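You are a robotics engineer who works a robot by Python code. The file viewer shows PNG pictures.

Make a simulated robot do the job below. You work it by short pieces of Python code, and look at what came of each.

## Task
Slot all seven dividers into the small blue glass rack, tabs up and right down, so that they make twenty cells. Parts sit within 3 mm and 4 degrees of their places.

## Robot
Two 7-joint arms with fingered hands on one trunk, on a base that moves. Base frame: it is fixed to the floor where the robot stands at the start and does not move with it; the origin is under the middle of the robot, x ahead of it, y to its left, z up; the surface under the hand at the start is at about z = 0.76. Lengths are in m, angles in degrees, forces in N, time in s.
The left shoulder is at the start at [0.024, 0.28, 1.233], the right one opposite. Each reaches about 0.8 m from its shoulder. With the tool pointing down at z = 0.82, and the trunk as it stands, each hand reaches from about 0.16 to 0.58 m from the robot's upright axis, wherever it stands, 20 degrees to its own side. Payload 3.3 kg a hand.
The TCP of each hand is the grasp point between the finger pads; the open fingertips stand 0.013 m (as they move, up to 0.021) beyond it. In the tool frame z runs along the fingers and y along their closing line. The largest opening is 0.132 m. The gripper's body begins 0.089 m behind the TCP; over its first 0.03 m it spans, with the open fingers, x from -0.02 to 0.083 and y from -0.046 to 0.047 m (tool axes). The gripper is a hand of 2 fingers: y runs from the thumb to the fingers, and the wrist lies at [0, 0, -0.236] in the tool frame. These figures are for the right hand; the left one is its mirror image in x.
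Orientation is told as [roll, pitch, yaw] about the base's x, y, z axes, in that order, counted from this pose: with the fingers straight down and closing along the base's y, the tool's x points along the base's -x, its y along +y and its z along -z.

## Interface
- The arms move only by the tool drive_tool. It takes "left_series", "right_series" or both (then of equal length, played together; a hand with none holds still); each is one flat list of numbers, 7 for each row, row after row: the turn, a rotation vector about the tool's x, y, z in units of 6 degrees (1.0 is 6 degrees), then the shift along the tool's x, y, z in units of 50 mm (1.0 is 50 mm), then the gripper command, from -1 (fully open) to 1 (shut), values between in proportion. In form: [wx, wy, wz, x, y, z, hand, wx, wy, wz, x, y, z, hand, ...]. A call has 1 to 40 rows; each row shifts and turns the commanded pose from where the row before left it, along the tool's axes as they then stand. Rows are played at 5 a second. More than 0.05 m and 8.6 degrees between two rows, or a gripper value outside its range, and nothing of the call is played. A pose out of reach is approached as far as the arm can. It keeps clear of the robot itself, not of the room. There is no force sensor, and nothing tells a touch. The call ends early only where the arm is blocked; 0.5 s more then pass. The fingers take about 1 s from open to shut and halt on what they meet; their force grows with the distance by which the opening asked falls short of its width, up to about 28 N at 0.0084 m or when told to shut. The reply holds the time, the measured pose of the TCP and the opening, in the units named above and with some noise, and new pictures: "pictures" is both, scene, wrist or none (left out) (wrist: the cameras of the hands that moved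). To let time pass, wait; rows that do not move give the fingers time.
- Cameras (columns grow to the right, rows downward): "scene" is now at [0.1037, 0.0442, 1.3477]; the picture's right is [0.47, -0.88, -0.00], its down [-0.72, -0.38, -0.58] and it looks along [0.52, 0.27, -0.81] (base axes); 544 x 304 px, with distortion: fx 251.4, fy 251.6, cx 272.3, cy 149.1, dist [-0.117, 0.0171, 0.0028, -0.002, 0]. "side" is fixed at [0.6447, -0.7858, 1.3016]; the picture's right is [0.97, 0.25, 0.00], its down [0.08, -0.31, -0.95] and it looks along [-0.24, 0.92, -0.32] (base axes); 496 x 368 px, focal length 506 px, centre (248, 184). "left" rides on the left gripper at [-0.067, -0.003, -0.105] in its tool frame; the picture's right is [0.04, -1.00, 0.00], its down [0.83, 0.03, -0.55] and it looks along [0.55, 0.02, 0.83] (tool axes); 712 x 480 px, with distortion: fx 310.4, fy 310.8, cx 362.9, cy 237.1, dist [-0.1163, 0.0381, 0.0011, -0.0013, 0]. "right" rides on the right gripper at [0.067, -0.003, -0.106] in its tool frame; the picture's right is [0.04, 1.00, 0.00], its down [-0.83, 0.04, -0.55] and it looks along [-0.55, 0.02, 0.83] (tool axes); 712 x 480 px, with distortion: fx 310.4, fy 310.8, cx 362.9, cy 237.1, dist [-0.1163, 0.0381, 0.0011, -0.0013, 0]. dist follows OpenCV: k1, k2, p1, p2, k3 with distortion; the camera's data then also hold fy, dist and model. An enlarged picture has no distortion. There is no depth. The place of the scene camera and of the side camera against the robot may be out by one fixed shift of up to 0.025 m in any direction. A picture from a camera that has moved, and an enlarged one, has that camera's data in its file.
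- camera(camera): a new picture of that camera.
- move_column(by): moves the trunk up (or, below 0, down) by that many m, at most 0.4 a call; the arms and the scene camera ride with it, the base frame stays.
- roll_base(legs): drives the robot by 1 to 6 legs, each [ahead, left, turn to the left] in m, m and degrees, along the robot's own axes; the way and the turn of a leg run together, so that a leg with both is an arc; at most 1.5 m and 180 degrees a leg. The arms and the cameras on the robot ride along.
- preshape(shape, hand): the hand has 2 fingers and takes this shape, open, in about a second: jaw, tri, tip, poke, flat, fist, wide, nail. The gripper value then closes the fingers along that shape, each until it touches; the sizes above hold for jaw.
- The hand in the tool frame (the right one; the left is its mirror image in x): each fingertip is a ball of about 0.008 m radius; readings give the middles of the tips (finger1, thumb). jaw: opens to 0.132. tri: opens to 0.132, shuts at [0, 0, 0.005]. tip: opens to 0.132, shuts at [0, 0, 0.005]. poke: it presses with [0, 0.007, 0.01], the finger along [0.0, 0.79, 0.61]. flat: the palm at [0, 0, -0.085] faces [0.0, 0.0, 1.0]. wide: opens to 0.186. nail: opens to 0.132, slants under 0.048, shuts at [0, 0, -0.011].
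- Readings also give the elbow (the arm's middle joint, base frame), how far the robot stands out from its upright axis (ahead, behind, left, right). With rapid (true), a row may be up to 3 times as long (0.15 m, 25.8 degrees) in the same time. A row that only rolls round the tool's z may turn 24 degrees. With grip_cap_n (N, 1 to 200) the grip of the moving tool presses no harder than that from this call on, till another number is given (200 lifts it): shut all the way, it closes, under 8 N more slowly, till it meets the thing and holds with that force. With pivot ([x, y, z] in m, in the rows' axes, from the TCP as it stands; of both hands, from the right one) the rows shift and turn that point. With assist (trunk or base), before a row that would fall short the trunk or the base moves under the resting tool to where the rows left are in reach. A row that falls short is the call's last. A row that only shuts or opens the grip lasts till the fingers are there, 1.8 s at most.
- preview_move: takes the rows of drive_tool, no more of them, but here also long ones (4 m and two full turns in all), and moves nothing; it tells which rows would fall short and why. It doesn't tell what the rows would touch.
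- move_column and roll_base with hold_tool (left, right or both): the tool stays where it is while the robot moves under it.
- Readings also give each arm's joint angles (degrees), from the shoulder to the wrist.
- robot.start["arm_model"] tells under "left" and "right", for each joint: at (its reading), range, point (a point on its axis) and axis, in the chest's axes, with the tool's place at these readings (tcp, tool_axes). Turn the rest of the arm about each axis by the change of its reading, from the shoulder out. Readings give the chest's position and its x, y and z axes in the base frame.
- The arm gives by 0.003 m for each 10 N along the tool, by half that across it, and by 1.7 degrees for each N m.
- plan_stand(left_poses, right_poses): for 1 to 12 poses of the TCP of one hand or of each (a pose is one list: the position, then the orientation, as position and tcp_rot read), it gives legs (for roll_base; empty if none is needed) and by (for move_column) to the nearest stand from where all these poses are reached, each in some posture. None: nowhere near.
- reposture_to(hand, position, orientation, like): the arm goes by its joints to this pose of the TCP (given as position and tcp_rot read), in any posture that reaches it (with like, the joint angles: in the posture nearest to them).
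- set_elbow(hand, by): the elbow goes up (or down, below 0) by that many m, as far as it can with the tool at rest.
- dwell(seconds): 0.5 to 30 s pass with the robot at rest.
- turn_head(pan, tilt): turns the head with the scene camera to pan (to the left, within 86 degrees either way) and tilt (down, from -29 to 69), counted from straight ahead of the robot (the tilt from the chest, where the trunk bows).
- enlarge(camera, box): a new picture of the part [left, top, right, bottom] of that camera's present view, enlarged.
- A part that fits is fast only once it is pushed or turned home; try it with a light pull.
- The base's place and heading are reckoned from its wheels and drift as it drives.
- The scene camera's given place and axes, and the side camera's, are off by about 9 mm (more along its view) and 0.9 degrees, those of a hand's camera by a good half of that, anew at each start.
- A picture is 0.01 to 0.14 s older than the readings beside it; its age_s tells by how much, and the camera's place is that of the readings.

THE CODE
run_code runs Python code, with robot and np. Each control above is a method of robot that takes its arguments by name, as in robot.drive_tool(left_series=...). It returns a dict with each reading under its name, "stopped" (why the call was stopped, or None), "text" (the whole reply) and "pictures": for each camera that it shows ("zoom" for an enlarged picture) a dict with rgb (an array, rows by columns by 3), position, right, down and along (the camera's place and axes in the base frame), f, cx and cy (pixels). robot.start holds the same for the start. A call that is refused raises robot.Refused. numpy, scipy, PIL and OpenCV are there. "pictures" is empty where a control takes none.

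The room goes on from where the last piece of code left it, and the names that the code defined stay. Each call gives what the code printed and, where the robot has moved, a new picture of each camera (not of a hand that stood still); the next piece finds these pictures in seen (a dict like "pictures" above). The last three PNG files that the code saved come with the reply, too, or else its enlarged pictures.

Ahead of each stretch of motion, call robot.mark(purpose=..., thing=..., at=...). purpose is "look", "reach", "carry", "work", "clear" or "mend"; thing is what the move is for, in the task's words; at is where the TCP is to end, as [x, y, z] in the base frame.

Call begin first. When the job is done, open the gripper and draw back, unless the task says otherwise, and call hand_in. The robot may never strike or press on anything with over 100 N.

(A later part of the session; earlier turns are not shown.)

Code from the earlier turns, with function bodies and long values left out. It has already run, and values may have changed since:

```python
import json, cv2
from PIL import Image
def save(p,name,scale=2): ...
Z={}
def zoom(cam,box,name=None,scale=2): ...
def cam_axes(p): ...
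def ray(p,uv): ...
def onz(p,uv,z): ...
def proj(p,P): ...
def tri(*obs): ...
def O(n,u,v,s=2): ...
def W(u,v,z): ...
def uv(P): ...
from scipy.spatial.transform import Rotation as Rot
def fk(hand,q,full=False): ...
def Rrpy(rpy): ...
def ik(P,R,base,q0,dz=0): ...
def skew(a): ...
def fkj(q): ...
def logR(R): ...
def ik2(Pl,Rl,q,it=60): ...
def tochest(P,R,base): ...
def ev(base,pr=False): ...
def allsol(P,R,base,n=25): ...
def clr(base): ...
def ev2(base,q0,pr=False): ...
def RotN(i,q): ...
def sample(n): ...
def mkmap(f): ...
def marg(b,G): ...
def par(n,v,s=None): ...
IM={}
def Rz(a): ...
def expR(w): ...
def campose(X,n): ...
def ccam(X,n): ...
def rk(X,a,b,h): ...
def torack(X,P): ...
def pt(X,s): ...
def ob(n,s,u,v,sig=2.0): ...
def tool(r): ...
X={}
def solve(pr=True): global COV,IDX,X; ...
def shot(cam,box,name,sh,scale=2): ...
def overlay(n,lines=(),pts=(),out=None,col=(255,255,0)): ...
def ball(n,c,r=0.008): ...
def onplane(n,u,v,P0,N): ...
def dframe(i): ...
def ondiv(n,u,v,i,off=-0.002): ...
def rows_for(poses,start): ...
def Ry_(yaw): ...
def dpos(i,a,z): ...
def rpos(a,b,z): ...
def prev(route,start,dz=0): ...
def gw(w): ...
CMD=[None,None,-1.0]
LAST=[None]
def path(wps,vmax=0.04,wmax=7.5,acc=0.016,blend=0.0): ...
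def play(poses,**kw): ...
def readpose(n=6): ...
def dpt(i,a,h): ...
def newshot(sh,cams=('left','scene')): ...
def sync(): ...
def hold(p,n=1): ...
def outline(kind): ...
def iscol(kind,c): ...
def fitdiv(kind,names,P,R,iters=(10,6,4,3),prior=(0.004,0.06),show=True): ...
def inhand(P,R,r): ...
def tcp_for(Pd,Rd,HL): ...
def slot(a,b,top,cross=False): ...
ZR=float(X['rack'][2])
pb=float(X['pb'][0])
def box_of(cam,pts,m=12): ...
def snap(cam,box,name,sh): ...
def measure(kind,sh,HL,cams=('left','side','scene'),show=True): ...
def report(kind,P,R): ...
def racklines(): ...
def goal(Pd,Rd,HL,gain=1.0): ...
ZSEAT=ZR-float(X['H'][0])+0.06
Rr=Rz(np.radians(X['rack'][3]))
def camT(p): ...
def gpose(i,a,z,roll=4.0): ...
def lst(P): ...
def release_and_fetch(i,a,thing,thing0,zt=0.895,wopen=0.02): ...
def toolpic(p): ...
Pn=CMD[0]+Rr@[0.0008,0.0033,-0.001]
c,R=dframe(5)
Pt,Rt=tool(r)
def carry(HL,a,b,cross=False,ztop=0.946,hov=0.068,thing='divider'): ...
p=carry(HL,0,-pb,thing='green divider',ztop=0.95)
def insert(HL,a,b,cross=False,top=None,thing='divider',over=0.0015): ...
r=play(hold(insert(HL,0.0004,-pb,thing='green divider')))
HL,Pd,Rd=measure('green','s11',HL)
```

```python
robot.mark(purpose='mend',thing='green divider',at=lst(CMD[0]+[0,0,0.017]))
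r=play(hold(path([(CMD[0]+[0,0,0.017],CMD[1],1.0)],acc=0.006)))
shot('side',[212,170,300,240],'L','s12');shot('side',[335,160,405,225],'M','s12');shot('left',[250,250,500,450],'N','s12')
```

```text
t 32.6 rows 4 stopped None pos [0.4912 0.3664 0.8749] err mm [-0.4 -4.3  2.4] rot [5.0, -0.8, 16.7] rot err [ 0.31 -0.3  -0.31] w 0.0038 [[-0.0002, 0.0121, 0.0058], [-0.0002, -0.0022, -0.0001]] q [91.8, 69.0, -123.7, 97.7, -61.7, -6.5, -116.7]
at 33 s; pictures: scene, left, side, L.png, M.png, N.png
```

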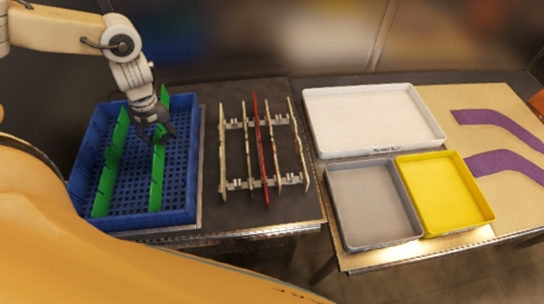

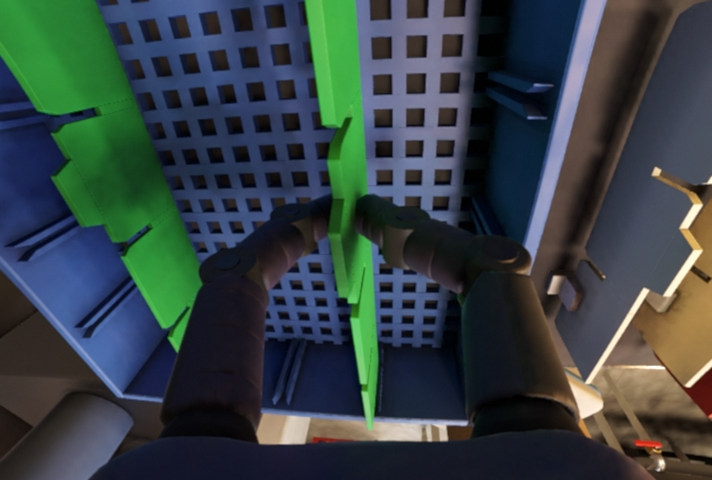

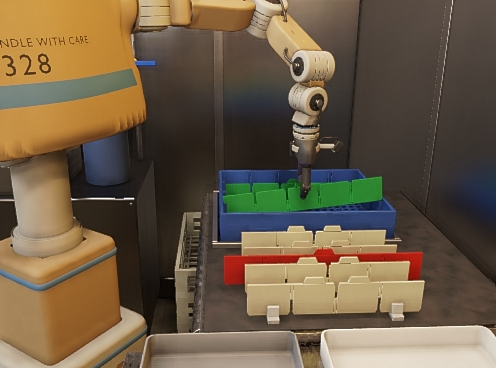

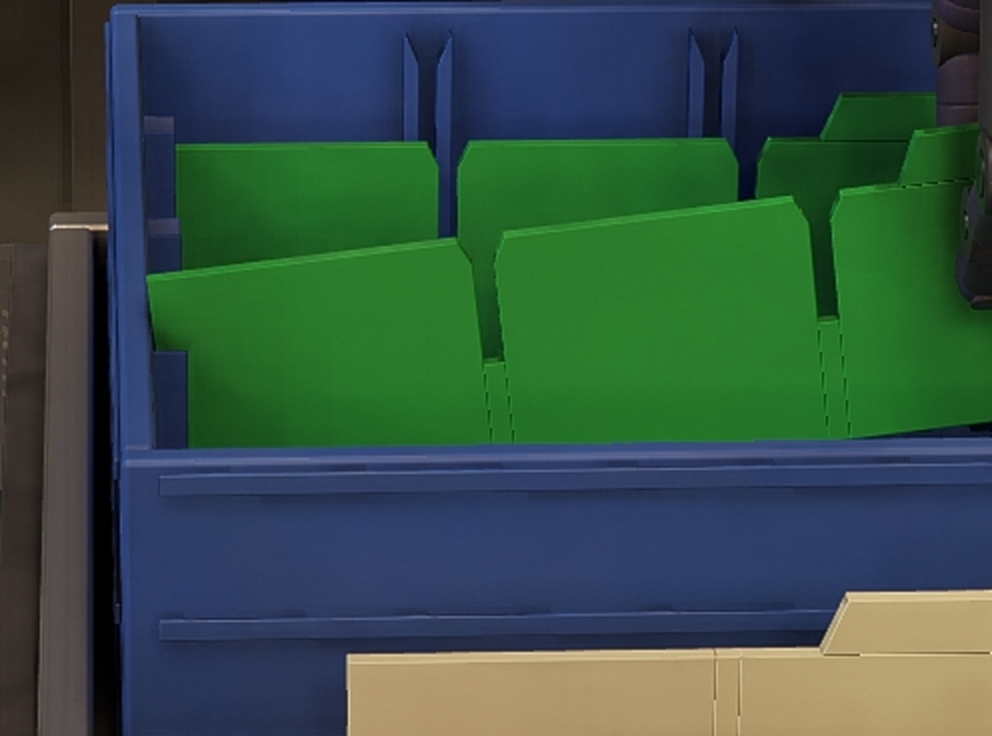

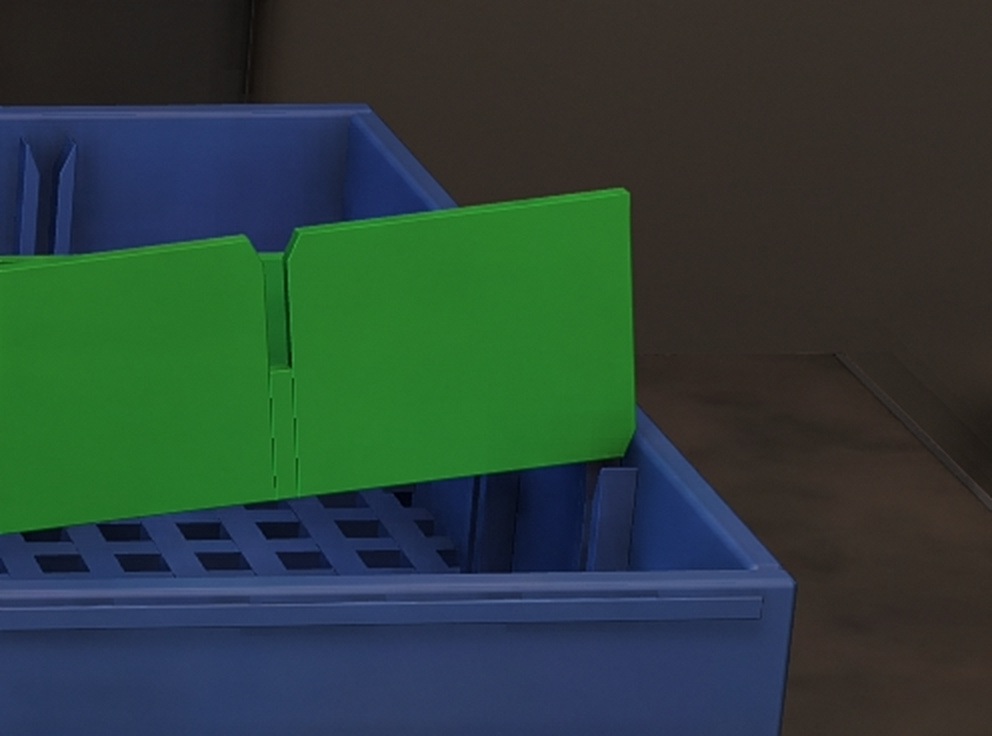

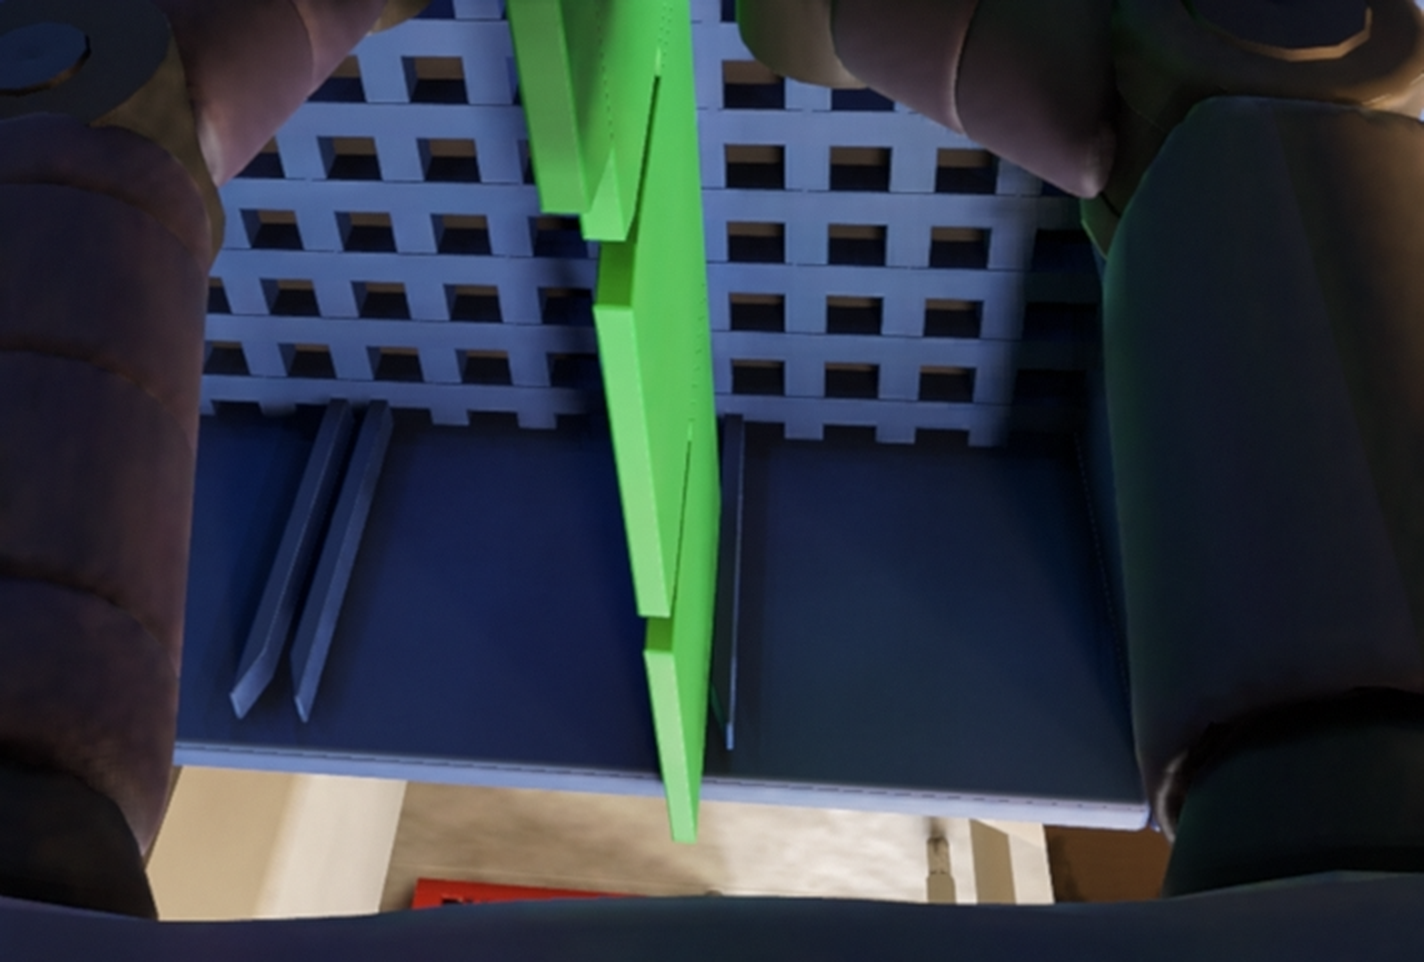

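```python
def rectify(n,h,res=0.0004,X_=None):
    X_=X_ or X;p=ccam(X_,n);aa=np.arange(-0.2,0.2,res);bb=np.arange(-0.16,0.16,res)
    A,B=np.meshgrid(aa,bb);r=X_['rack'];P=np.c_[A.ravel(),B.ravel(),np.full(A.size,h)]@Rz(np.radians(r[3])).T+r[:3]
    q=(proj(p,P)-.5).astype(np.float32).reshape(*A.shape,2)
    return cv2.remap(np.asarray(p['rgb']).astype(np.uint8),q[...,0],q[...,1],cv2.INTER_CUBIC),aa,bb
Hh=float(X['H'][0])
im,aa,bb=rectify('s5left',-Hh);Image.fromarray(im[::-1]).save('rect.png')
g=im.astype(float).sum(2)
from scipy.signal import find_peaks
def edges1(prof,xs):
    d=np.gradient(prof);out=[]
    for sg in (-1,1):
        k,_=find_peaks(sg*d,height=np.abs(d).max()*0.35,distance=25)
        out.append(np.round([(xs[i]+(xs[1]-xs[0])*.5*(d[i-1]-d[i+1])/(d[i-1]-2*d[i]+d[i+1]))*1000 for i in k if 0<i<len(d)-1],1))
    return out
kb=(bb>-0.11)&(bb<0.05);ka=(aa>-0.05)&(aa<0.07)
print(edges1(g[kb][:,ka].mean(0),aa[ka]));print(edges1(g[kb][:,ka].mean(1),bb[kb]))
im2,_,_=rectify('f',-Hh);g=im2.astype(float).sum(2);kb=(bb>-0.12)&(bb<0.14);ka=(aa>-0.18)&(aa<-0.02)
print(edges1(g[kb][:,ka].mean(0),aa[ka]));print(edges1(g[kb][:,ka].mean(1),bb[kb]))
Image.fromarray(im2[::-1]).save('rect2.png')
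```

```text
[array([-44.2, -24.8,  -5.4,  14. ,  33.4,  52.8]), array([-33.4, -14. ,   5.5,  24.9,  44.4,  63.9])]
[array([-92.7, -73.3, -53.9, -34.5, -15.1,   4.3,  23.6,  43.1]), array([-101.2,  -81.9,  -62.5,  -43.1,  -23.7,   -4.3,   15.1,   34.6])]
[array([-160.9, -141.5, -122. , -102.6,  -83.2,  -63.7,  -44.3,  -24.9]), array([-169.2, -149.7, -130.3, -110.9,  -91.4,  -71.9,  -52.5,  -33.1])]
[array([-112.3,  -92.9,  -73.5,  -54.1,  -34.7,  -15.2,    4.2,   23.6,
         43.1,   62.5,   81.9,  101.4,  120.8]), array([-101.2,  -81.8,  -62.4,  -42.9,  -23.5,   -4.1,   15.3,   34.7,
         54.1,   73.6,   93. ,  112.4,  131.9])]
at 33 s; pictures: rect.png, rect2.png
```

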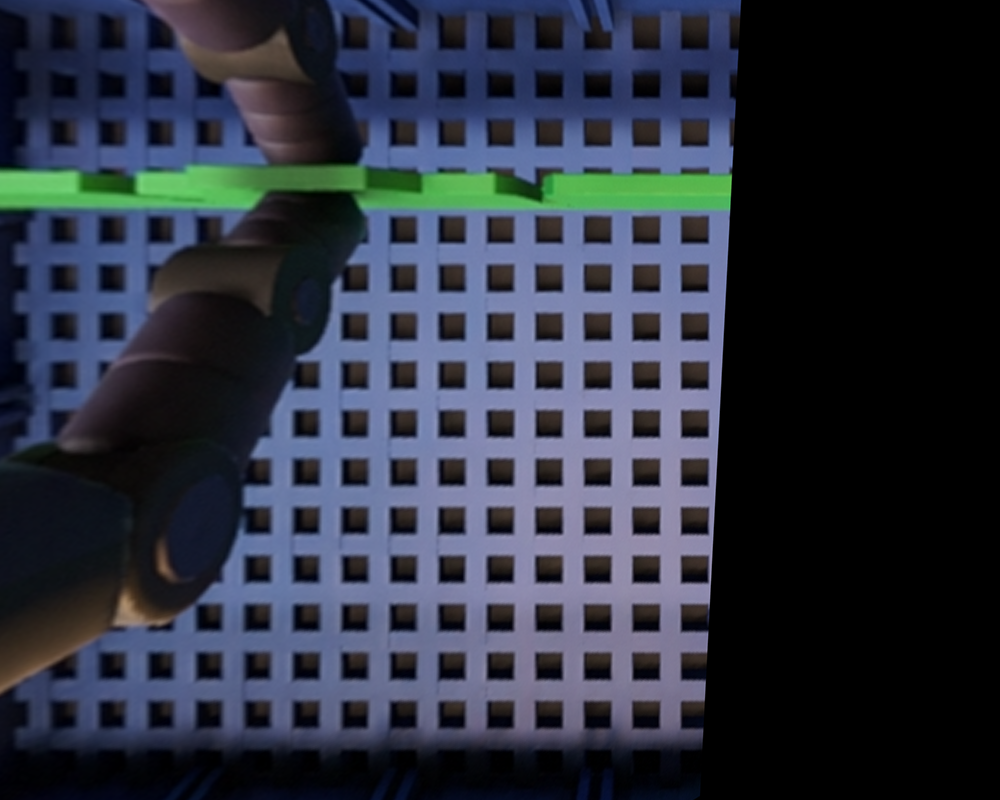

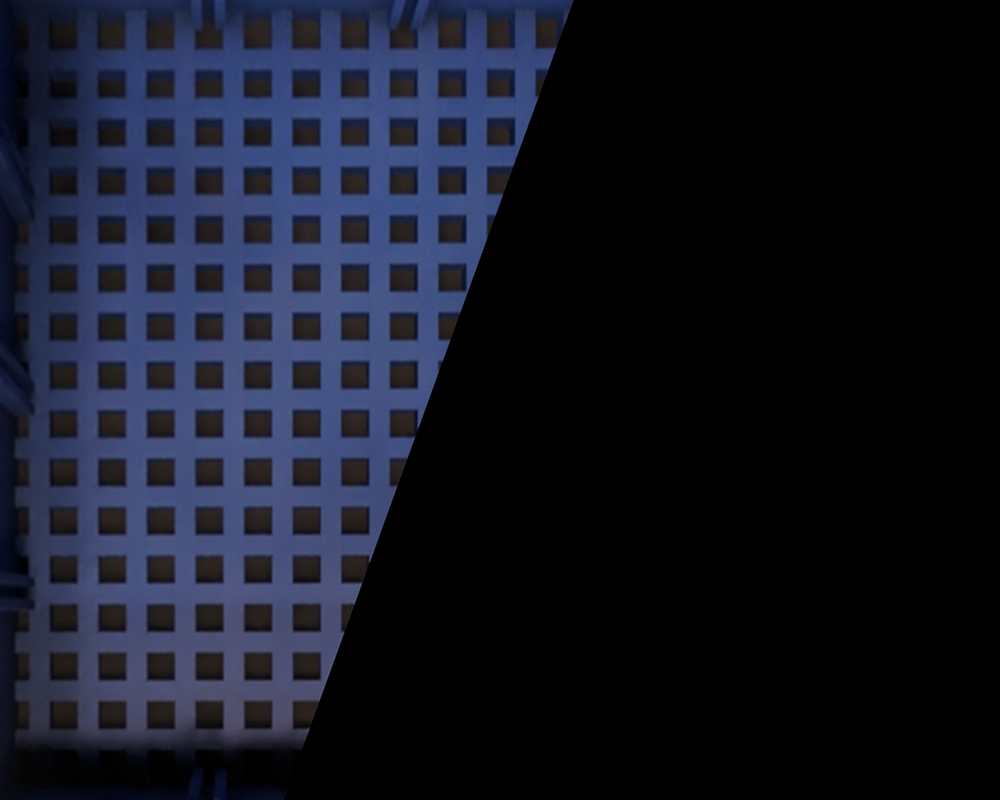

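```python
GP_=0.01944;HS=0.00545
def floor_samples():
    S=[];D=[];N=[]
    for i in range(-9,10):
        for j in range(-7,7):
            c=np.array([i*GP_,(j+.5)*GP_,-Hh])
            for n in ([1,0,0],[-1,0,0],[0,1,0],[0,-1,0]):
                n=np.array(n,float);S.append(c+n*HS);D.append([-n[1],n[0],0]);N.append(n)
    return np.array(S),np.array(D),np.array(N)
FS,FD,FN=floor_samples()
La,Lb,Ia,Ib=[float(X[k][0]) for k in ('La','Lb','Ia','Ib')]
def lin(a,b,n,N):
    a,b=np.array(a,float),np.array(b,float);t=(np.arange(n)+.5)/n
    return a+(b-a)*t[:,None],np.tile((b-a)/np.linalg.norm(b-a),(n,1)),np.tile(np.array(N,float),(n,1))
SL={'nearout':lin([-La,-Lb+.01,-.001],[-La,Lb-.01,-.001],40,[1,0,0]),'farout':lin([La,-Lb+.01,-.001],[La,Lb-.01,-.001],40,[-1,0,0]),
    'leftout':lin([-La+.01,Lb,0],[La-.01,Lb,0],40,[0,-1,0]),'farv':lin([La,-Lb,-.004],[La,-Lb,-.05],15,[-1,0,0])}
SLB={k:0.0 for k in SL}
def isblue(c): return (c[...,2]>1.2*c[...,0])&(c[...,2]>1.1*c[...,1])&(c[...,1]>0.93*c[...,0])&(c[...,2]>45)
def search(im,q,nn,w,rule):
    ss=np.arange(-w-2.5,w+2.51,.5);xy=(q[:,None,:]+ss[None,:,None]*nn[:,None,:]-.5).astype(np.float32)
    c=cv2.remap(im,xy[...,0],xy[...,1],cv2.INTER_LINEAR);n=len(ss);J=np.arange(5,n-5)
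    g=np.zeros(c.shape[:2])
    if rule=='blue':
        l=c[...,2];g[:,1:-1]=l[:,2:]-l[:,:-2];ok=isblue(c)[:,J+4]&(c[:,J-4,1]<1.25*np.maximum(c[:,J-4,0],c[:,J-4,2])+5)
    else:
        g[:,1:-1]=np.linalg.norm(c[:,2:]-c[:,:-2],axis=2);ins=iscol(rule,c);ok=ins[:,J-4]&~ins[:,J+5]
    ok&=(g[:,J]>=g[:,J-1])&(g[:,J]>g[:,J+1])&(g[:,J]>6)
    sc=np.where(ok,g[:,J]/(1+(ss[J]/w)**2),0);j=J[sc.argmax(1)];i=np.arange(len(q))
    off=ss[j]+.25*(g[i,j-1]-g[i,j+1])/np.minimum(g[i,j-1]-2*g[i,j]+g[i,j+1],-1e-9)
    return sc.max(1)>0,q+np.clip(off,-w-1,w+1)[:,None]*nn
def prj(p,Rc,tc,P):
    c=(P-tc)@Rc;return np.c_[p['f']*c[:,0]/c[:,2]+p['cx'],p.get('fy',p['f'])*c[:,1]/c[:,2]+p['cy']]
def divsamples(kind):
    A,B=outline(kind);n=len(A);S0=[];D0=[]
    for F in (A,B):
        for i in range(n):
            a,b=F[i],F[(i+1)%n];l=np.linalg.norm(b-a);k=max(1,int(l/0.003))
            for t in (np.arange(k)+.5)/k:S0.append(a+(b-a)*t);D0.append((b-a)/l)
    for i in range(n):S0.append((A[i]+B[i])/2);D0.append([0,1.,0])
    return np.array(S0),np.array(D0)
def joint(kind,names,P,R,iters=(10,6,4,3,2.5),fixrack=False,pr=True,prior=(0.005,0.08)):
    """fits rack pose (updates X['rack']), per-shot camera noise, and the divider pose"""
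    keys=sorted(set('n_%s_%s'%IM[n] for n in names if IM[n][0]!='side'))
    for k in keys:X.setdefault(k,np.zeros(6))
    r0=X['rack'].copy()
    if kind:S0,D0=divsamples(kind);A,B=outline(kind);nv=len(A);P0,R0_=P.copy(),R.copy()
    ims={n:np.asarray(Z[n]['rgb']).astype(np.float32) for n in names}
    for w in iters:
        M=[];Rr=Rz(np.radians(X['rack'][3]));tr=X['rack'][:3]
        for nm in names:
            p=Z[nm];Rc,tc=campose(X,nm);im=ims[nm];h,wd=im.shape[:2]
            inimg=lambda q,Pw:(q[:,0]>w+4)&(q[:,0]<wd-w-4)&(q[:,1]>w+4)&(q[:,1]<h-w-4)&((Pw-tc)@Rc[:,2]>0.03)
            sets=[('floor',FS,FD,FN)]
            if IM[nm][0]=='side':sets+=[(k,v[0]+v[2]*SLB[k],v[1],v[2]) for k,v in SL.items()]
            for tag,S,D,N in sets:
                Pw=S@Rr.T+tr;q=prj(p,Rc,tc,Pw);t=prj(p,Rc,tc,Pw+D@Rr.T*1e-4)-q;t/=np.linalg.norm(t,axis=1)[:,None];nn=np.c_[t[:,1],-t[:,0]]
                sp=((prj(p,Rc,tc,Pw+N@Rr.T*0.008)-q)*nn).sum(1);nn*=np.sign(sp)[:,None];ok=inimg(q,Pw)
                if tag=='floor':
                    o=(tc-tr)@Rr;hit=S+(o-S)*((0-S[:,2])/(o[2]-S[:,2]))[:,None];ok&=(np.abs(hit[:,0])<Ia-.008)&(np.abs(hit[:,1])<Ib-.008)&(np.abs(sp)>3.5)
                ii=np.where(ok)[0]
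                if len(ii):
                    f,qq=search(im,q[ii],nn[ii],w,'blue')
                    if f.any():M.append((nm,tag,S[ii][f],qq[f],nn[ii][f],0.5 if tag=='floor' else 1.0))
            if kind:
                mask=np.zeros((h*4,wd*4),np.uint8);pa_,pb_=[np.clip(prj(p,Rc,tc,F@R.T+P)*4-.5,-2e4,2e4) for F in (A,B)]
                for poly in [pa_,pb_]+[np.array([pa_[i],pa_[(i+1)%nv],pb_[(i+1)%nv],pb_[i]]) for i in range(nv)]:cv2.fillPoly(mask,[np.round(poly*16).astype(np.int32)],1,shift=4)
                Pw=S0@R.T+P;q=prj(p,Rc,tc,Pw);t=prj(p,Rc,tc,Pw+D0@R.T*1e-4)-q;t/=np.linalg.norm(t,axis=1)[:,None]+1e-15;nn=np.c_[t[:,1],-t[:,0]]
                ok=inimg(q,Pw);Sr=(Pw-tr)@Rr;o=(tc-tr)@Rr;hit=Sr+(o-Sr)*((0-Sr[:,2])/(o[2]-Sr[:,2]))[:,None]
                inr=(Sr[:,2]<0)&(np.abs(Sr[:,1])<Lb)
                ok&=~(inr&((np.abs(hit[:,0])>Ia-.002)|(np.abs(hit[:,1])>Ib-.002)))
                ok&=~(inr&(Sr[:,2]<-0.003)&((np.abs(Sr[:,0])>Ia-.012)|(np.abs(Sr[:,1])>Ib-.012)))
                ii=np.where(ok)[0]
                if len(ii):
                    a=((q[ii]+1.2*nn[ii])*4).astype(int);b=((q[ii]-1.2*nn[ii])*4).astype(int);m1=mask[a[:,1],a[:,0]];m2=mask[b[:,1],b[:,0]]
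                    nn[ii]*=np.where(m2>0,1,-1)[:,None];ii=ii[m1!=m2]
                if len(ii):
                    f,qq=search(im,q[ii],nn[ii],w,kind)
                    if f.any():M.append((nm,'div',S0[ii][f],qq[f],nn[ii][f],1.0))
        def unpack(x):
            Y=dict(X);Y['rack']=X['rack']+[x[0],x[1],0,np.degrees(x[2])]
            for i,k in enumerate(keys):Y[k]=X[k]+x[9+6*i:15+6*i]
            return Y,(P+x[3:6] if kind else None),(R@expR(x[6:9]) if kind else None)
        def f(x):
            Y,Pn,Rn=unpack(x);cp={n:campose(Y,n) for n in names};Rr=Rz(np.radians(Y['rack'][3]));r=[]
            for nm,tag,S,qq,nn,wt in M:
                Pw=S@Rn.T+Pn if tag=='div' else S@Rr.T+Y['rack'][:3]
                r.append(((prj(Z[nm],*cp[nm],Pw)-qq)*nn).sum(1)*wt)
            return np.concatenate(r)
        def pri(x):
            Y,Pn,Rn=unpack(x);d=Y['rack']-r0;s=1e-6 if fixrack else 0.002
            r=[d[:2]/s,[np.radians(d[3])/(s*4)]]+[Y[k]/np.array([.0004]*3+[.001]*3) for k in keys]
            r+=[(Pn-P0)/prior[0],logR(R0_.T@Rn)/prior[1]] if kind else [x[3:9]*1e3]
            return np.concatenate(r)
        x=np.zeros(9+6*len(keys));cs=max(0.5,w/6)
        for it in range(5):
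            r=f(x);rp=pri(x);J=np.array([(f(x+e*1e-6)-r)/1e-6 for e in np.eye(len(x))]).T;Jp=np.array([(pri(x+e*1e-7)-rp)/1e-7 for e in np.eye(len(x))]).T
            wt=1/(1+(r/cs)**2)
            x=x-np.linalg.solve(J.T@(J*wt[:,None])+Jp.T@Jp,J.T@(wt*r)+Jp.T@rp)
        r=f(x);Y,P,R=unpack(x);X.update(Y)
    k=0;out={}
    for nm,tag,S,qq,nn,wt in M:
        rr=r[k:k+len(S)]/wt;k+=len(S);out[nm,tag]=rr
    if pr:
        print('; '.join('%s %s %d %.2f/%.2f'%(a,b,len(rr),np.median(rr),np.median(np.abs(rr))) for (a,b),rr in out.items()))
        print('rack',X['rack'],'shift from start (a,b mm, deg)',np.round(((X['rack']-RACK0)[:3]@Rz(np.radians(RACK0[3])))[:2]*1000,2),round(X['rack'][3]-RACK0[3],3),[(k,np.round(X[k]*1000,1)) for k in keys])
    return P,R,out
RACK0=X['rack'].copy();XB={k:v.copy() for k,v in X.items()}
_,_,out=joint(None,['d','e','s5side','s7side'],None,None,iters=(3,2.5),fixrack=True)
```

```text
d floor 298 0.00/0.72; d nearout 40 1.40/1.40; d leftout 28 0.86/0.86; e floor 208 0.08/0.59; e farout 40 0.82/0.82; e leftout 18 0.92/0.92; e farv 15 -0.56/0.56; s5side floor 225 -0.16/0.35; s5side nearout 40 0.47/0.47; s5side farout 14 0.64/0.64; s7side floor 112 -0.19/0.29; s7side nearout 40 0.68/0.68; s7side farout 18 0.57/0.57; s7side leftout 36 0.65/0.70
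rack [ 0.4668  0.4448  0.8636 17.1199] shift from start (a,b mm, deg) [-0. -0.] 0.0 []
at 33 s; pictures: none, as the robot has not moved
```

```python
for it in range(3):
    _,_,out=joint(None,['d','e','s5side','s7side'],None,None,iters=(3,),fixrack=True,pr=False)
    for k in SL:
        v=np.concatenate([rr*1.3/Z[n]['f'] for (n,t),rr in out.items() if t==k]);SLB[k]-=np.median(v)*(2 if k=='leftout' else 1)
print(SLB)
joint(None,['d','e'],None,None,iters=(3,2.5));X['rack']=RACK0.copy()
def measure(kind,sh,HL,cams=('left','side','scene'),show=('left','side','scene'),iters=(10,6,4,3,2.5),init=None,extra=()):
    Pt,Rt=tool(LAST[0]);P,R=init if init is not None else (Pt+Rt@HL[0],Rt@HL[1])
    pts=outline(kind)[0]@R.T+P;names=list(extra)
    for cam in cams:
        if cam=='side':
            snap(cam,[210,150,310,245],sh+'side',sh);snap(cam,[302,150,402,245],sh+'side2',sh);names+=[sh+'side',sh+'side2']
        else:
            snap(cam,[250,0,500,480] if cam=='left' else [60,70,215,235],sh+cam,sh);names.append(sh+cam)
    P,R,_=joint(kind,names,P,R,iters=iters)
    HL=inhand(P,R,LAST[0]);report(kind,P,R)
    for n in names:
        if n[len(sh):] in show:overlay(n,[np.vstack([F,F[:1]])@R.T+P for F in outline(kind)]+racklines())
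    return HL,P,R
P0=Pd+Rr@[-0.005,0,-0.003]
HL,Pd,Rd=measure('green','s12',HL,init=(P0,Rd),iters=(14,10,6,4,3,2.5),show=('left','side','side2'))
```

```text
{'nearout': np.float64(-0.002374733340316728), 'farout': np.float64(-0.000703421827313214), 'leftout': np.float64(-0.001928830198957778), 'farv': np.float64(0.0003161896163539732)}
d floor 298 -0.19/0.30; d nearout 40 -0.30/0.46; d leftout 28 0.53/0.53; e floor 206 -0.17/0.26; e farout 40 0.16/0.17; e leftout 18 0.41/0.41; e farv 15 -0.60/0.60
rack [ 0.4669  0.4438  0.8636 17.2129] shift from start (a,b mm, deg) [-0.16 -1.02] 0.093 []
s12left floor 381 -0.02/0.15; s12left div 84 -0.02/0.18; s12side floor 5 -0.12/0.41; s12side nearout 39 0.23/0.24; s12side leftout 25 0.14/0.14; s12side div 41 0.04/0.16; s12side2 floor 42 -0.13/0.43; s12side2 farout 21 0.17/0.17; s12side2 leftout 15 0.24/0.24; s12side2 farv 15 0.08/0.08; s12side2 div 143 0.08/0.17; s12scene floor 410 0.01/0.11; s12scene div 222 -0.11/0.17
rack [ 0.4688  0.4452  0.8636 17.3721] shift from start (a,b mm, deg) [ 1.99 -0.28] 0.252 [('n_left_s12', array([-0.2,  1.1,  0.4, -1.5,  0.1, -0.2])), ('n_scene_s12', array([ 0.1, -0. ,  0.2,  0.2,  0.4, -0.2]))]
in hand: pos mm [  1.2   7.4 -21. ] roll,pitch,yaw dev [-6.27 -5.9   0.95]
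   near top [-195.6  -76.6   10.2]   near bot [-188.6  -78.   -49.4]   far top [188.6 -76.   55.5]   far bot [195.6 -77.4  -4.1]
at 33 s; pictures: s12left_ov.png, s12side_ov.png, s12side2_ov.png
```

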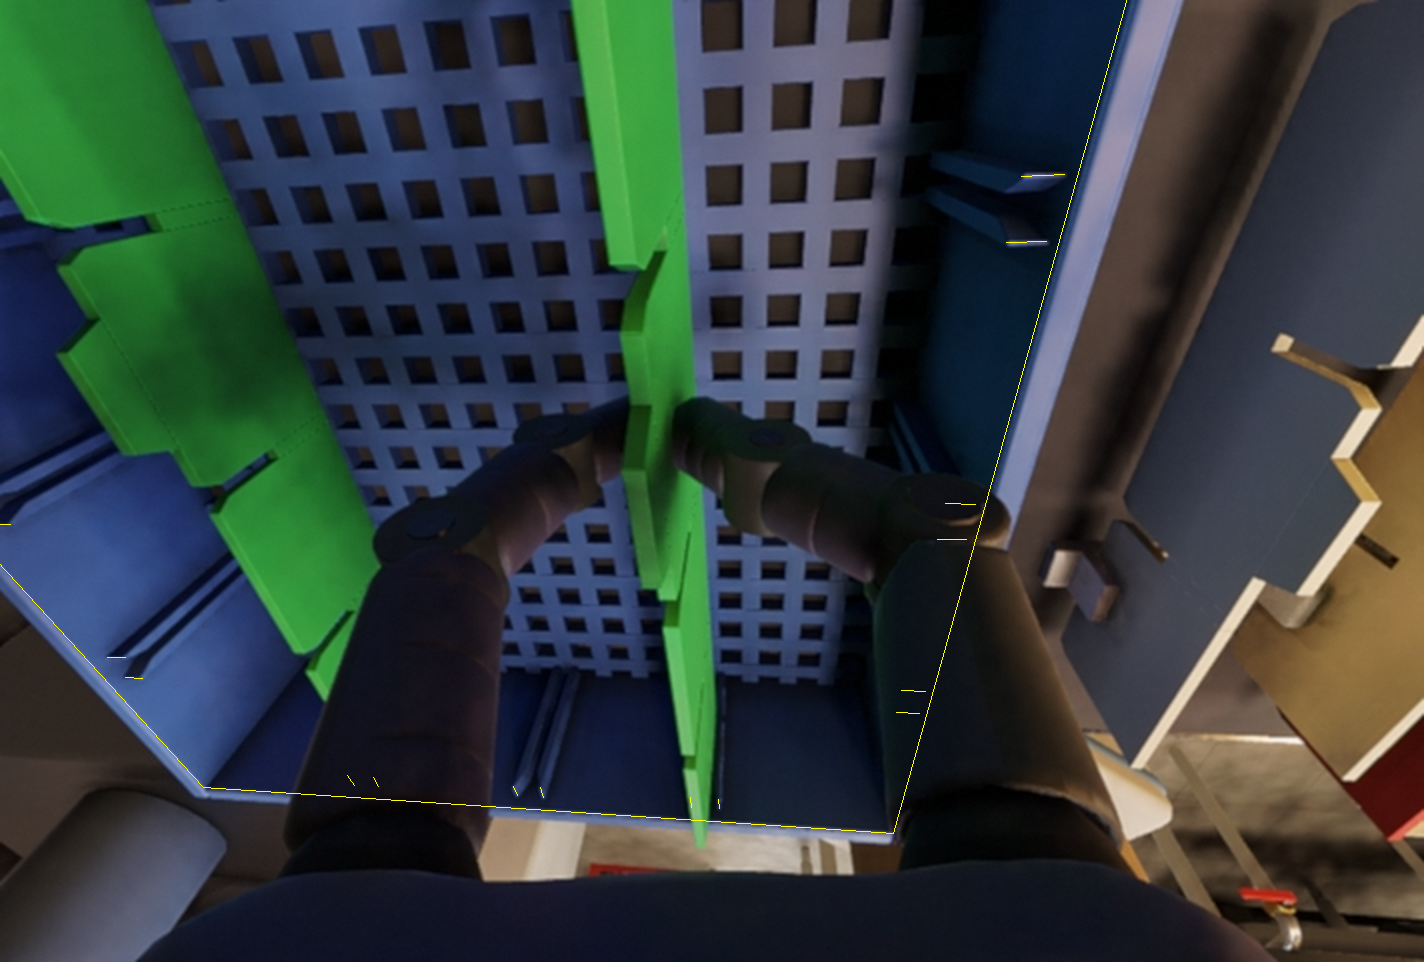

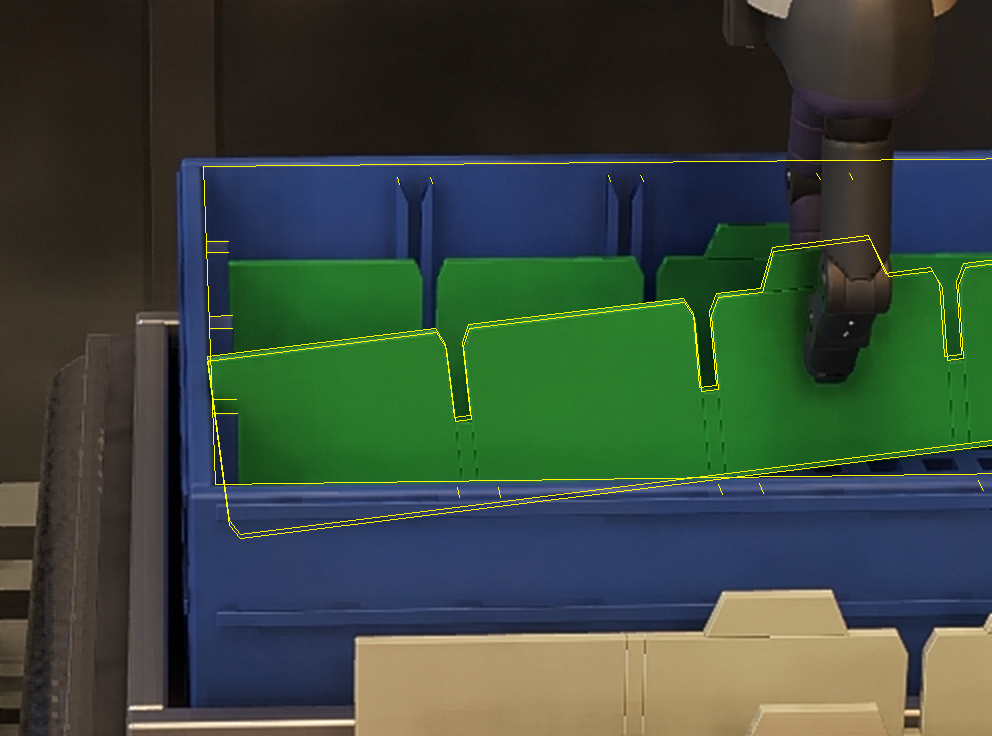

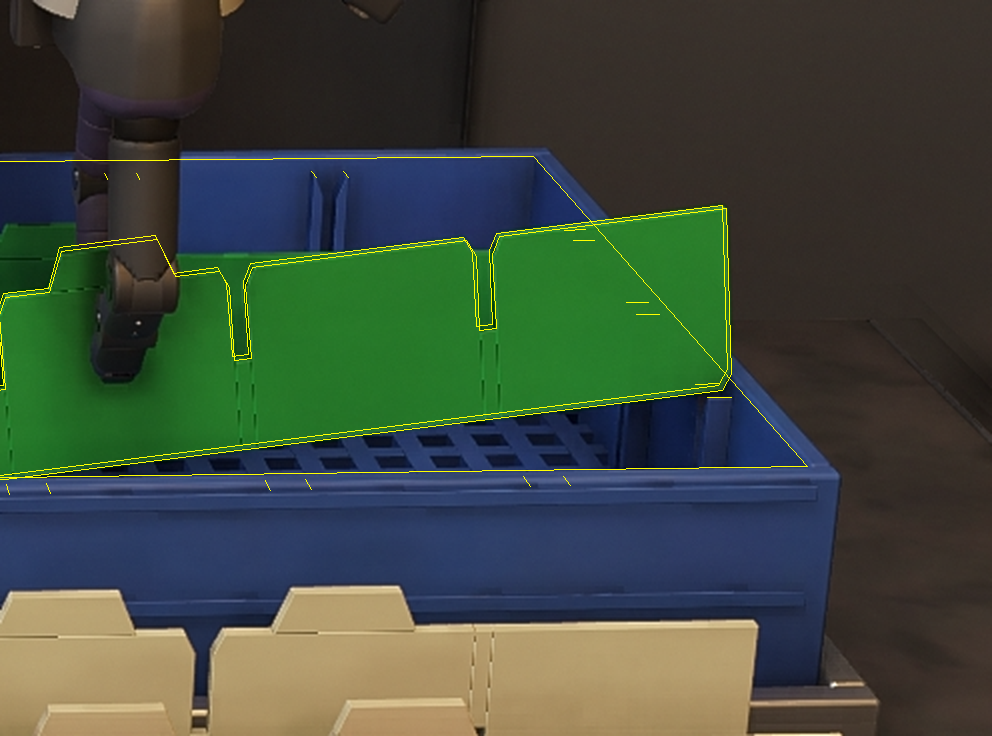

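```python
def tilted(th,h0,c,cross=False,d=0.0):
    """divider pose in the groove line c, far end up by th degrees, top middle at h0 over the rim"""
    t=np.radians(th);s=-h0*np.tan(t)+d
    P,R=slot(c,s,ZR+h0,True) if cross else slot(s,c,ZR+h0)
    return P,R@Rot.from_euler('y',-t).as_matrix()
LL=float(X['Ll'][0])
p=[]
for th,hf in [(6.3,-0.0035),(5.3,-0.003),(4.0,-0.003),(2.8,-0.0033),(2.0,-0.0038)]:
    t=np.radians(th);h0=hf+0.06*np.cos(t)-LL/2*np.sin(t)
    Pq,Rq=tilted(th,h0,-pb,d=max(0,(LL/np.cos(t)-2*Ia)/2))
    Pt,Rt=tcp_for(Pq,Rq,HL);p.append((Pt+[0.0004,0.001,0],Rt,1.0))
print(CMD[0],tool(LAST[0])[0]);print(np.array([q[0] for q in p]),np.degrees(logR(p[0][1]@CMD[1].T)))
robot.mark(purpose='mend',thing='green divider',at=lst(p[-1][0]))
r=play(hold(p))
HL,Pd,Rd=measure('green','s13',HL,iters=(14,10,6,4,3,2.5),show=('left','side','side2'))
```

```text
[0.4916 0.3707 0.8725] [0.4912 0.3664 0.8749]
[[0.4918 0.3665 0.8768]
 [0.4914 0.3664 0.8807]
 [0.4914 0.3664 0.8852]
 [0.4916 0.3665 0.889 ]
 [0.4919 0.3665 0.8912]] [ 1.4386  0.4983 -0.2468]
t 34.1 rows 6 stopped None pos [0.4908 0.3638 0.8927] err mm [-1.1 -2.7  1.5] rot [6.4, 3.6, 16.7] rot err [ 0.23 -0.28 -0.06] w 0.0031 [[-0.0002, 0.0121, 0.0058], [-0.0007, -0.0018, 0.0009]] q [94.0, 66.3, -122.9, 94.3, -67.6, -0.5, -117.6]
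s13left floor 345 -0.01/0.15; s13left div 73 -0.74/0.87; s13side floor 43 -0.15/0.29; s13side nearout 39 0.13/0.20; s13side leftout 26 0.40/0.40; s13side div 67 0.08/0.92; s13side2 floor 92 -0.20/0.36; s13side2 farout 18 0.41/0.41; s13side2 leftout 16 0.47/0.47; s13side2 farv 15 -0.07/0.10; s13side2 div 55 -0.34/1.39; s13scene floor 424 0.01/0.10; s13scene div 191 -0.01/0.30
rack [ 0.4688  0.4445  0.8636 17.3705] shift from start (a,b mm, deg) [ 1.83 -0.91] 0.251 [('n_left_s13', array([-0.4,  0.6, -0.1, -0.7, -0.2, -1. ])), ('n_scene_s13', array([ 0.1, -0. ,  0.1, -0.2,  1.1,  0.4]))]
in hand: pos mm [  2.1   8.3 -17.4] roll,pitch,yaw dev [-8.77 -6.86  3.31]
   near top [-196.9  -85.3   36.1]   near bot [-193.3  -87.7  -23.7]   far top [188.9 -69.2  58.9]   far bot [192.6 -71.5  -1. ]
at 34 s; pictures: scene, left, side, s13left_ov.png, s13side_ov.png, s13side2_ov.png
```

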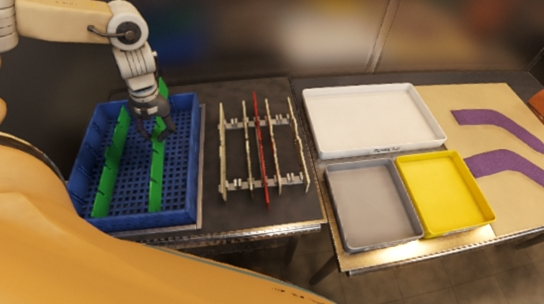

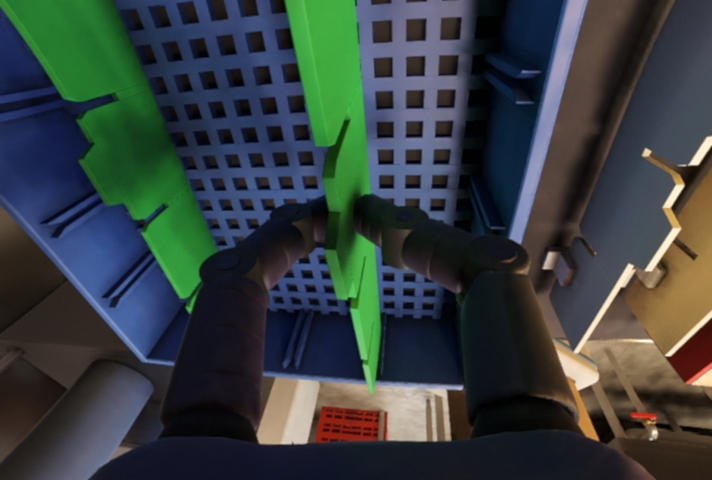

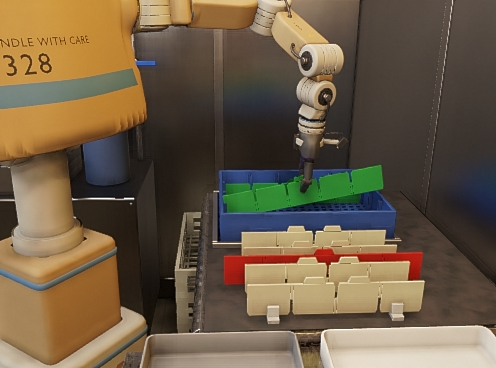

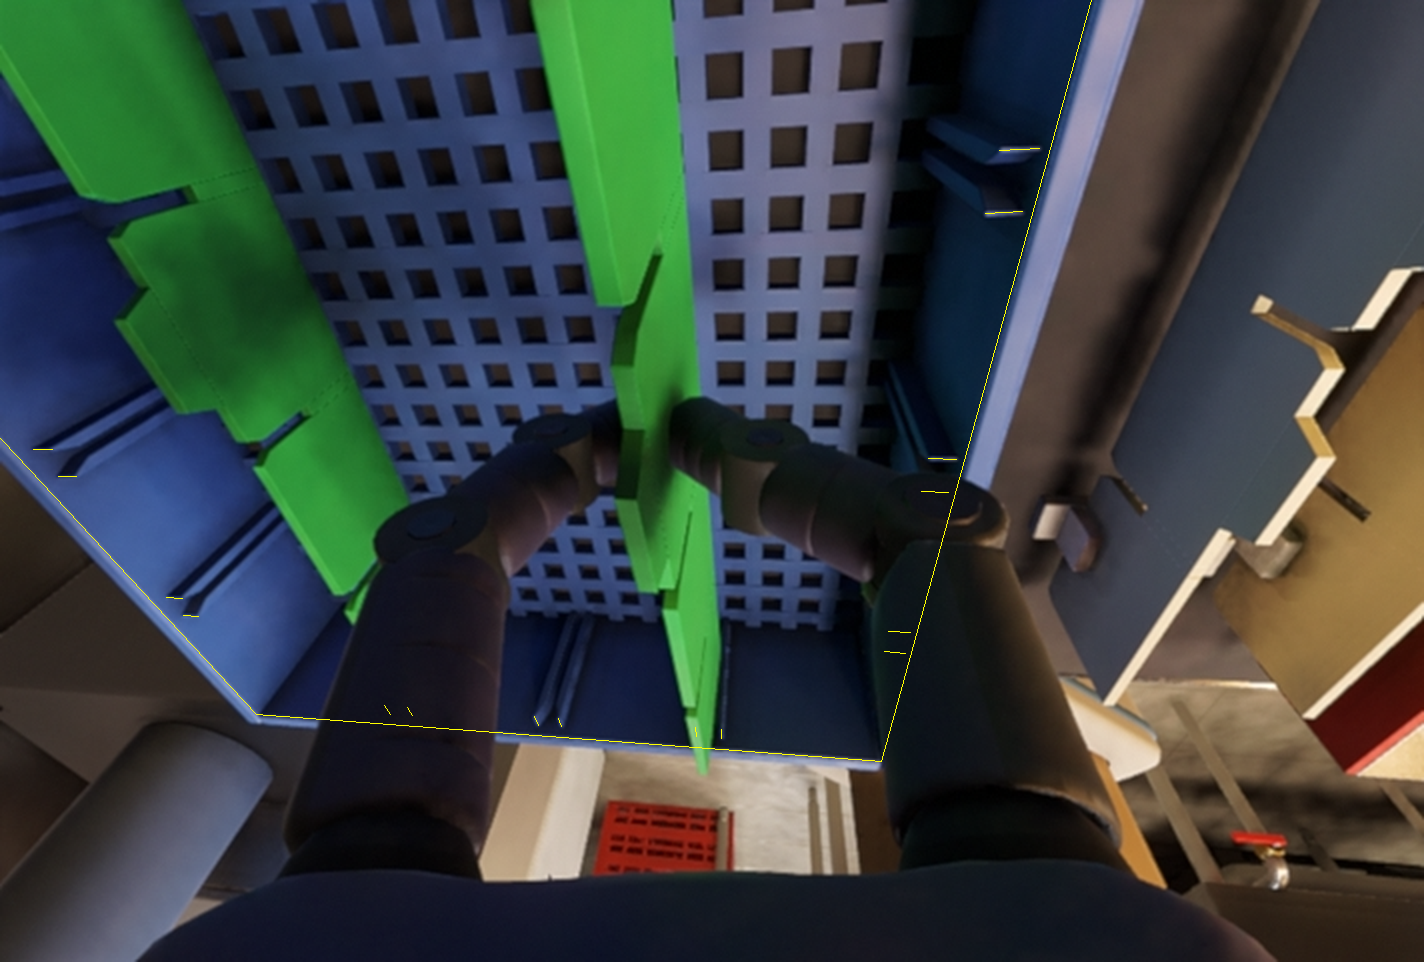

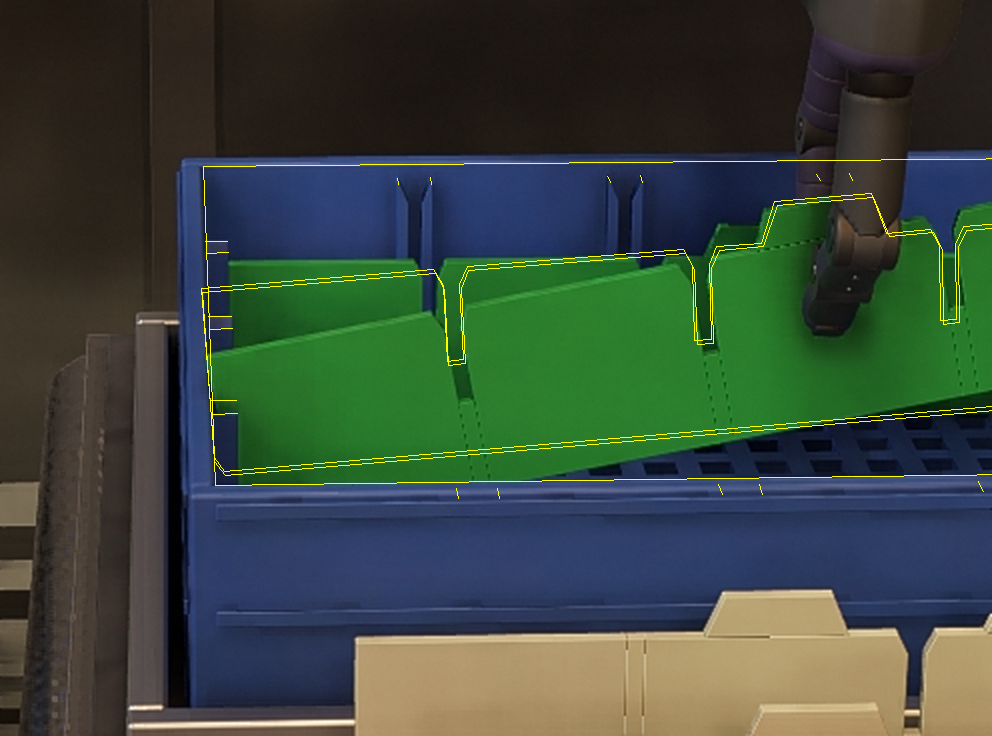

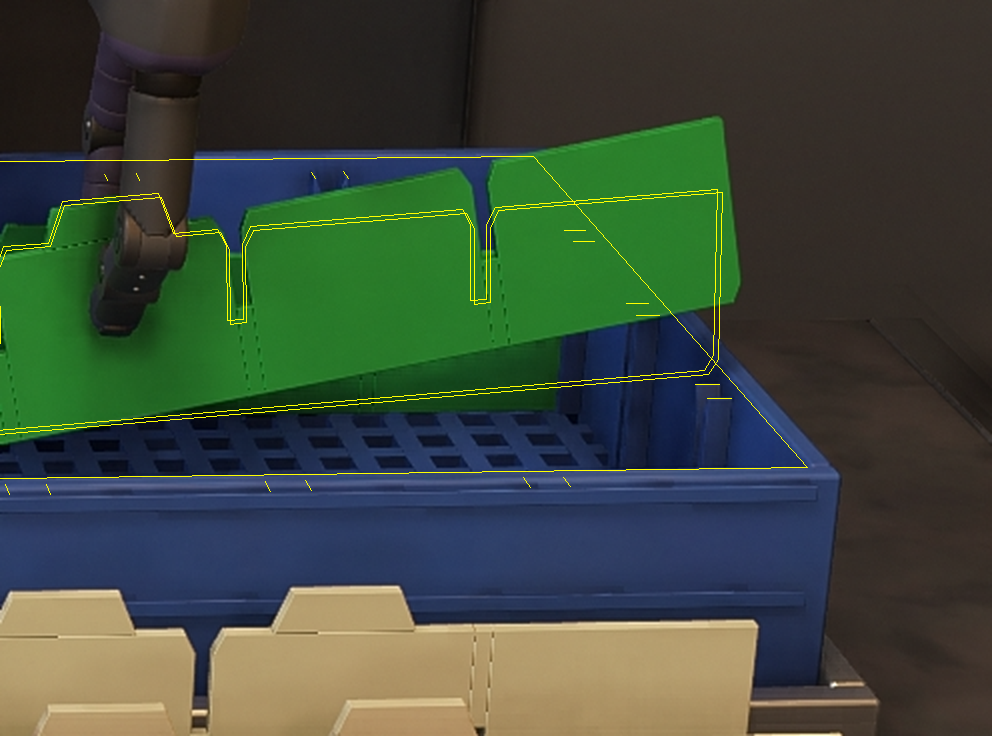

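```python
Pq,Rq=tilted(11.5,0.049,-pb)
HL,Pd,Rd=measure('green','s13',HL,init=(Pq,Rq),iters=(14,10,6,4,3,2.5),show=('side','side2'))
print('tilt',np.degrees(np.arcsin(Rd[2,0])))
```

```text
s13left floor 348 -0.02/0.14; s13left div 79 -0.05/0.24; s13side floor 45 -0.11/0.28; s13side nearout 39 0.10/0.19; s13side leftout 26 0.35/0.35; s13side div 87 0.17/0.27; s13side2 floor 93 -0.20/0.38; s13side2 farout 18 0.38/0.38; s13side2 leftout 16 0.43/0.43; s13side2 farv 15 0.01/0.09; s13side2 div 158 0.19/0.28; s13scene floor 424 0.01/0.09; s13scene div 227 -0.12/0.18
rack [ 0.4688  0.4446  0.8636 17.3693] shift from start (a,b mm, deg) [ 1.84 -0.78] 0.249 [('n_left_s13', array([-0.5,  0.6, -0.2, -0.9, -0.5, -0.6])), ('n_scene_s13', array([ 0.2, -0. ,  0.2,  0.1,  0.8, -0.3]))]
in hand: pos mm [  4.4   8.3 -18.2] roll,pitch,yaw dev [ -8.16 -14.76   0.76]
   near top [-196.   -75.8   10.9]   near bot [-184.4  -77.8  -47.9]   far top [183.5 -79.1  85.8]   far bot [195.1 -81.1  27. ]
tilt 11.167369617514336
at 34 s; pictures: s13side_ov.png, s13side2_ov.png
```

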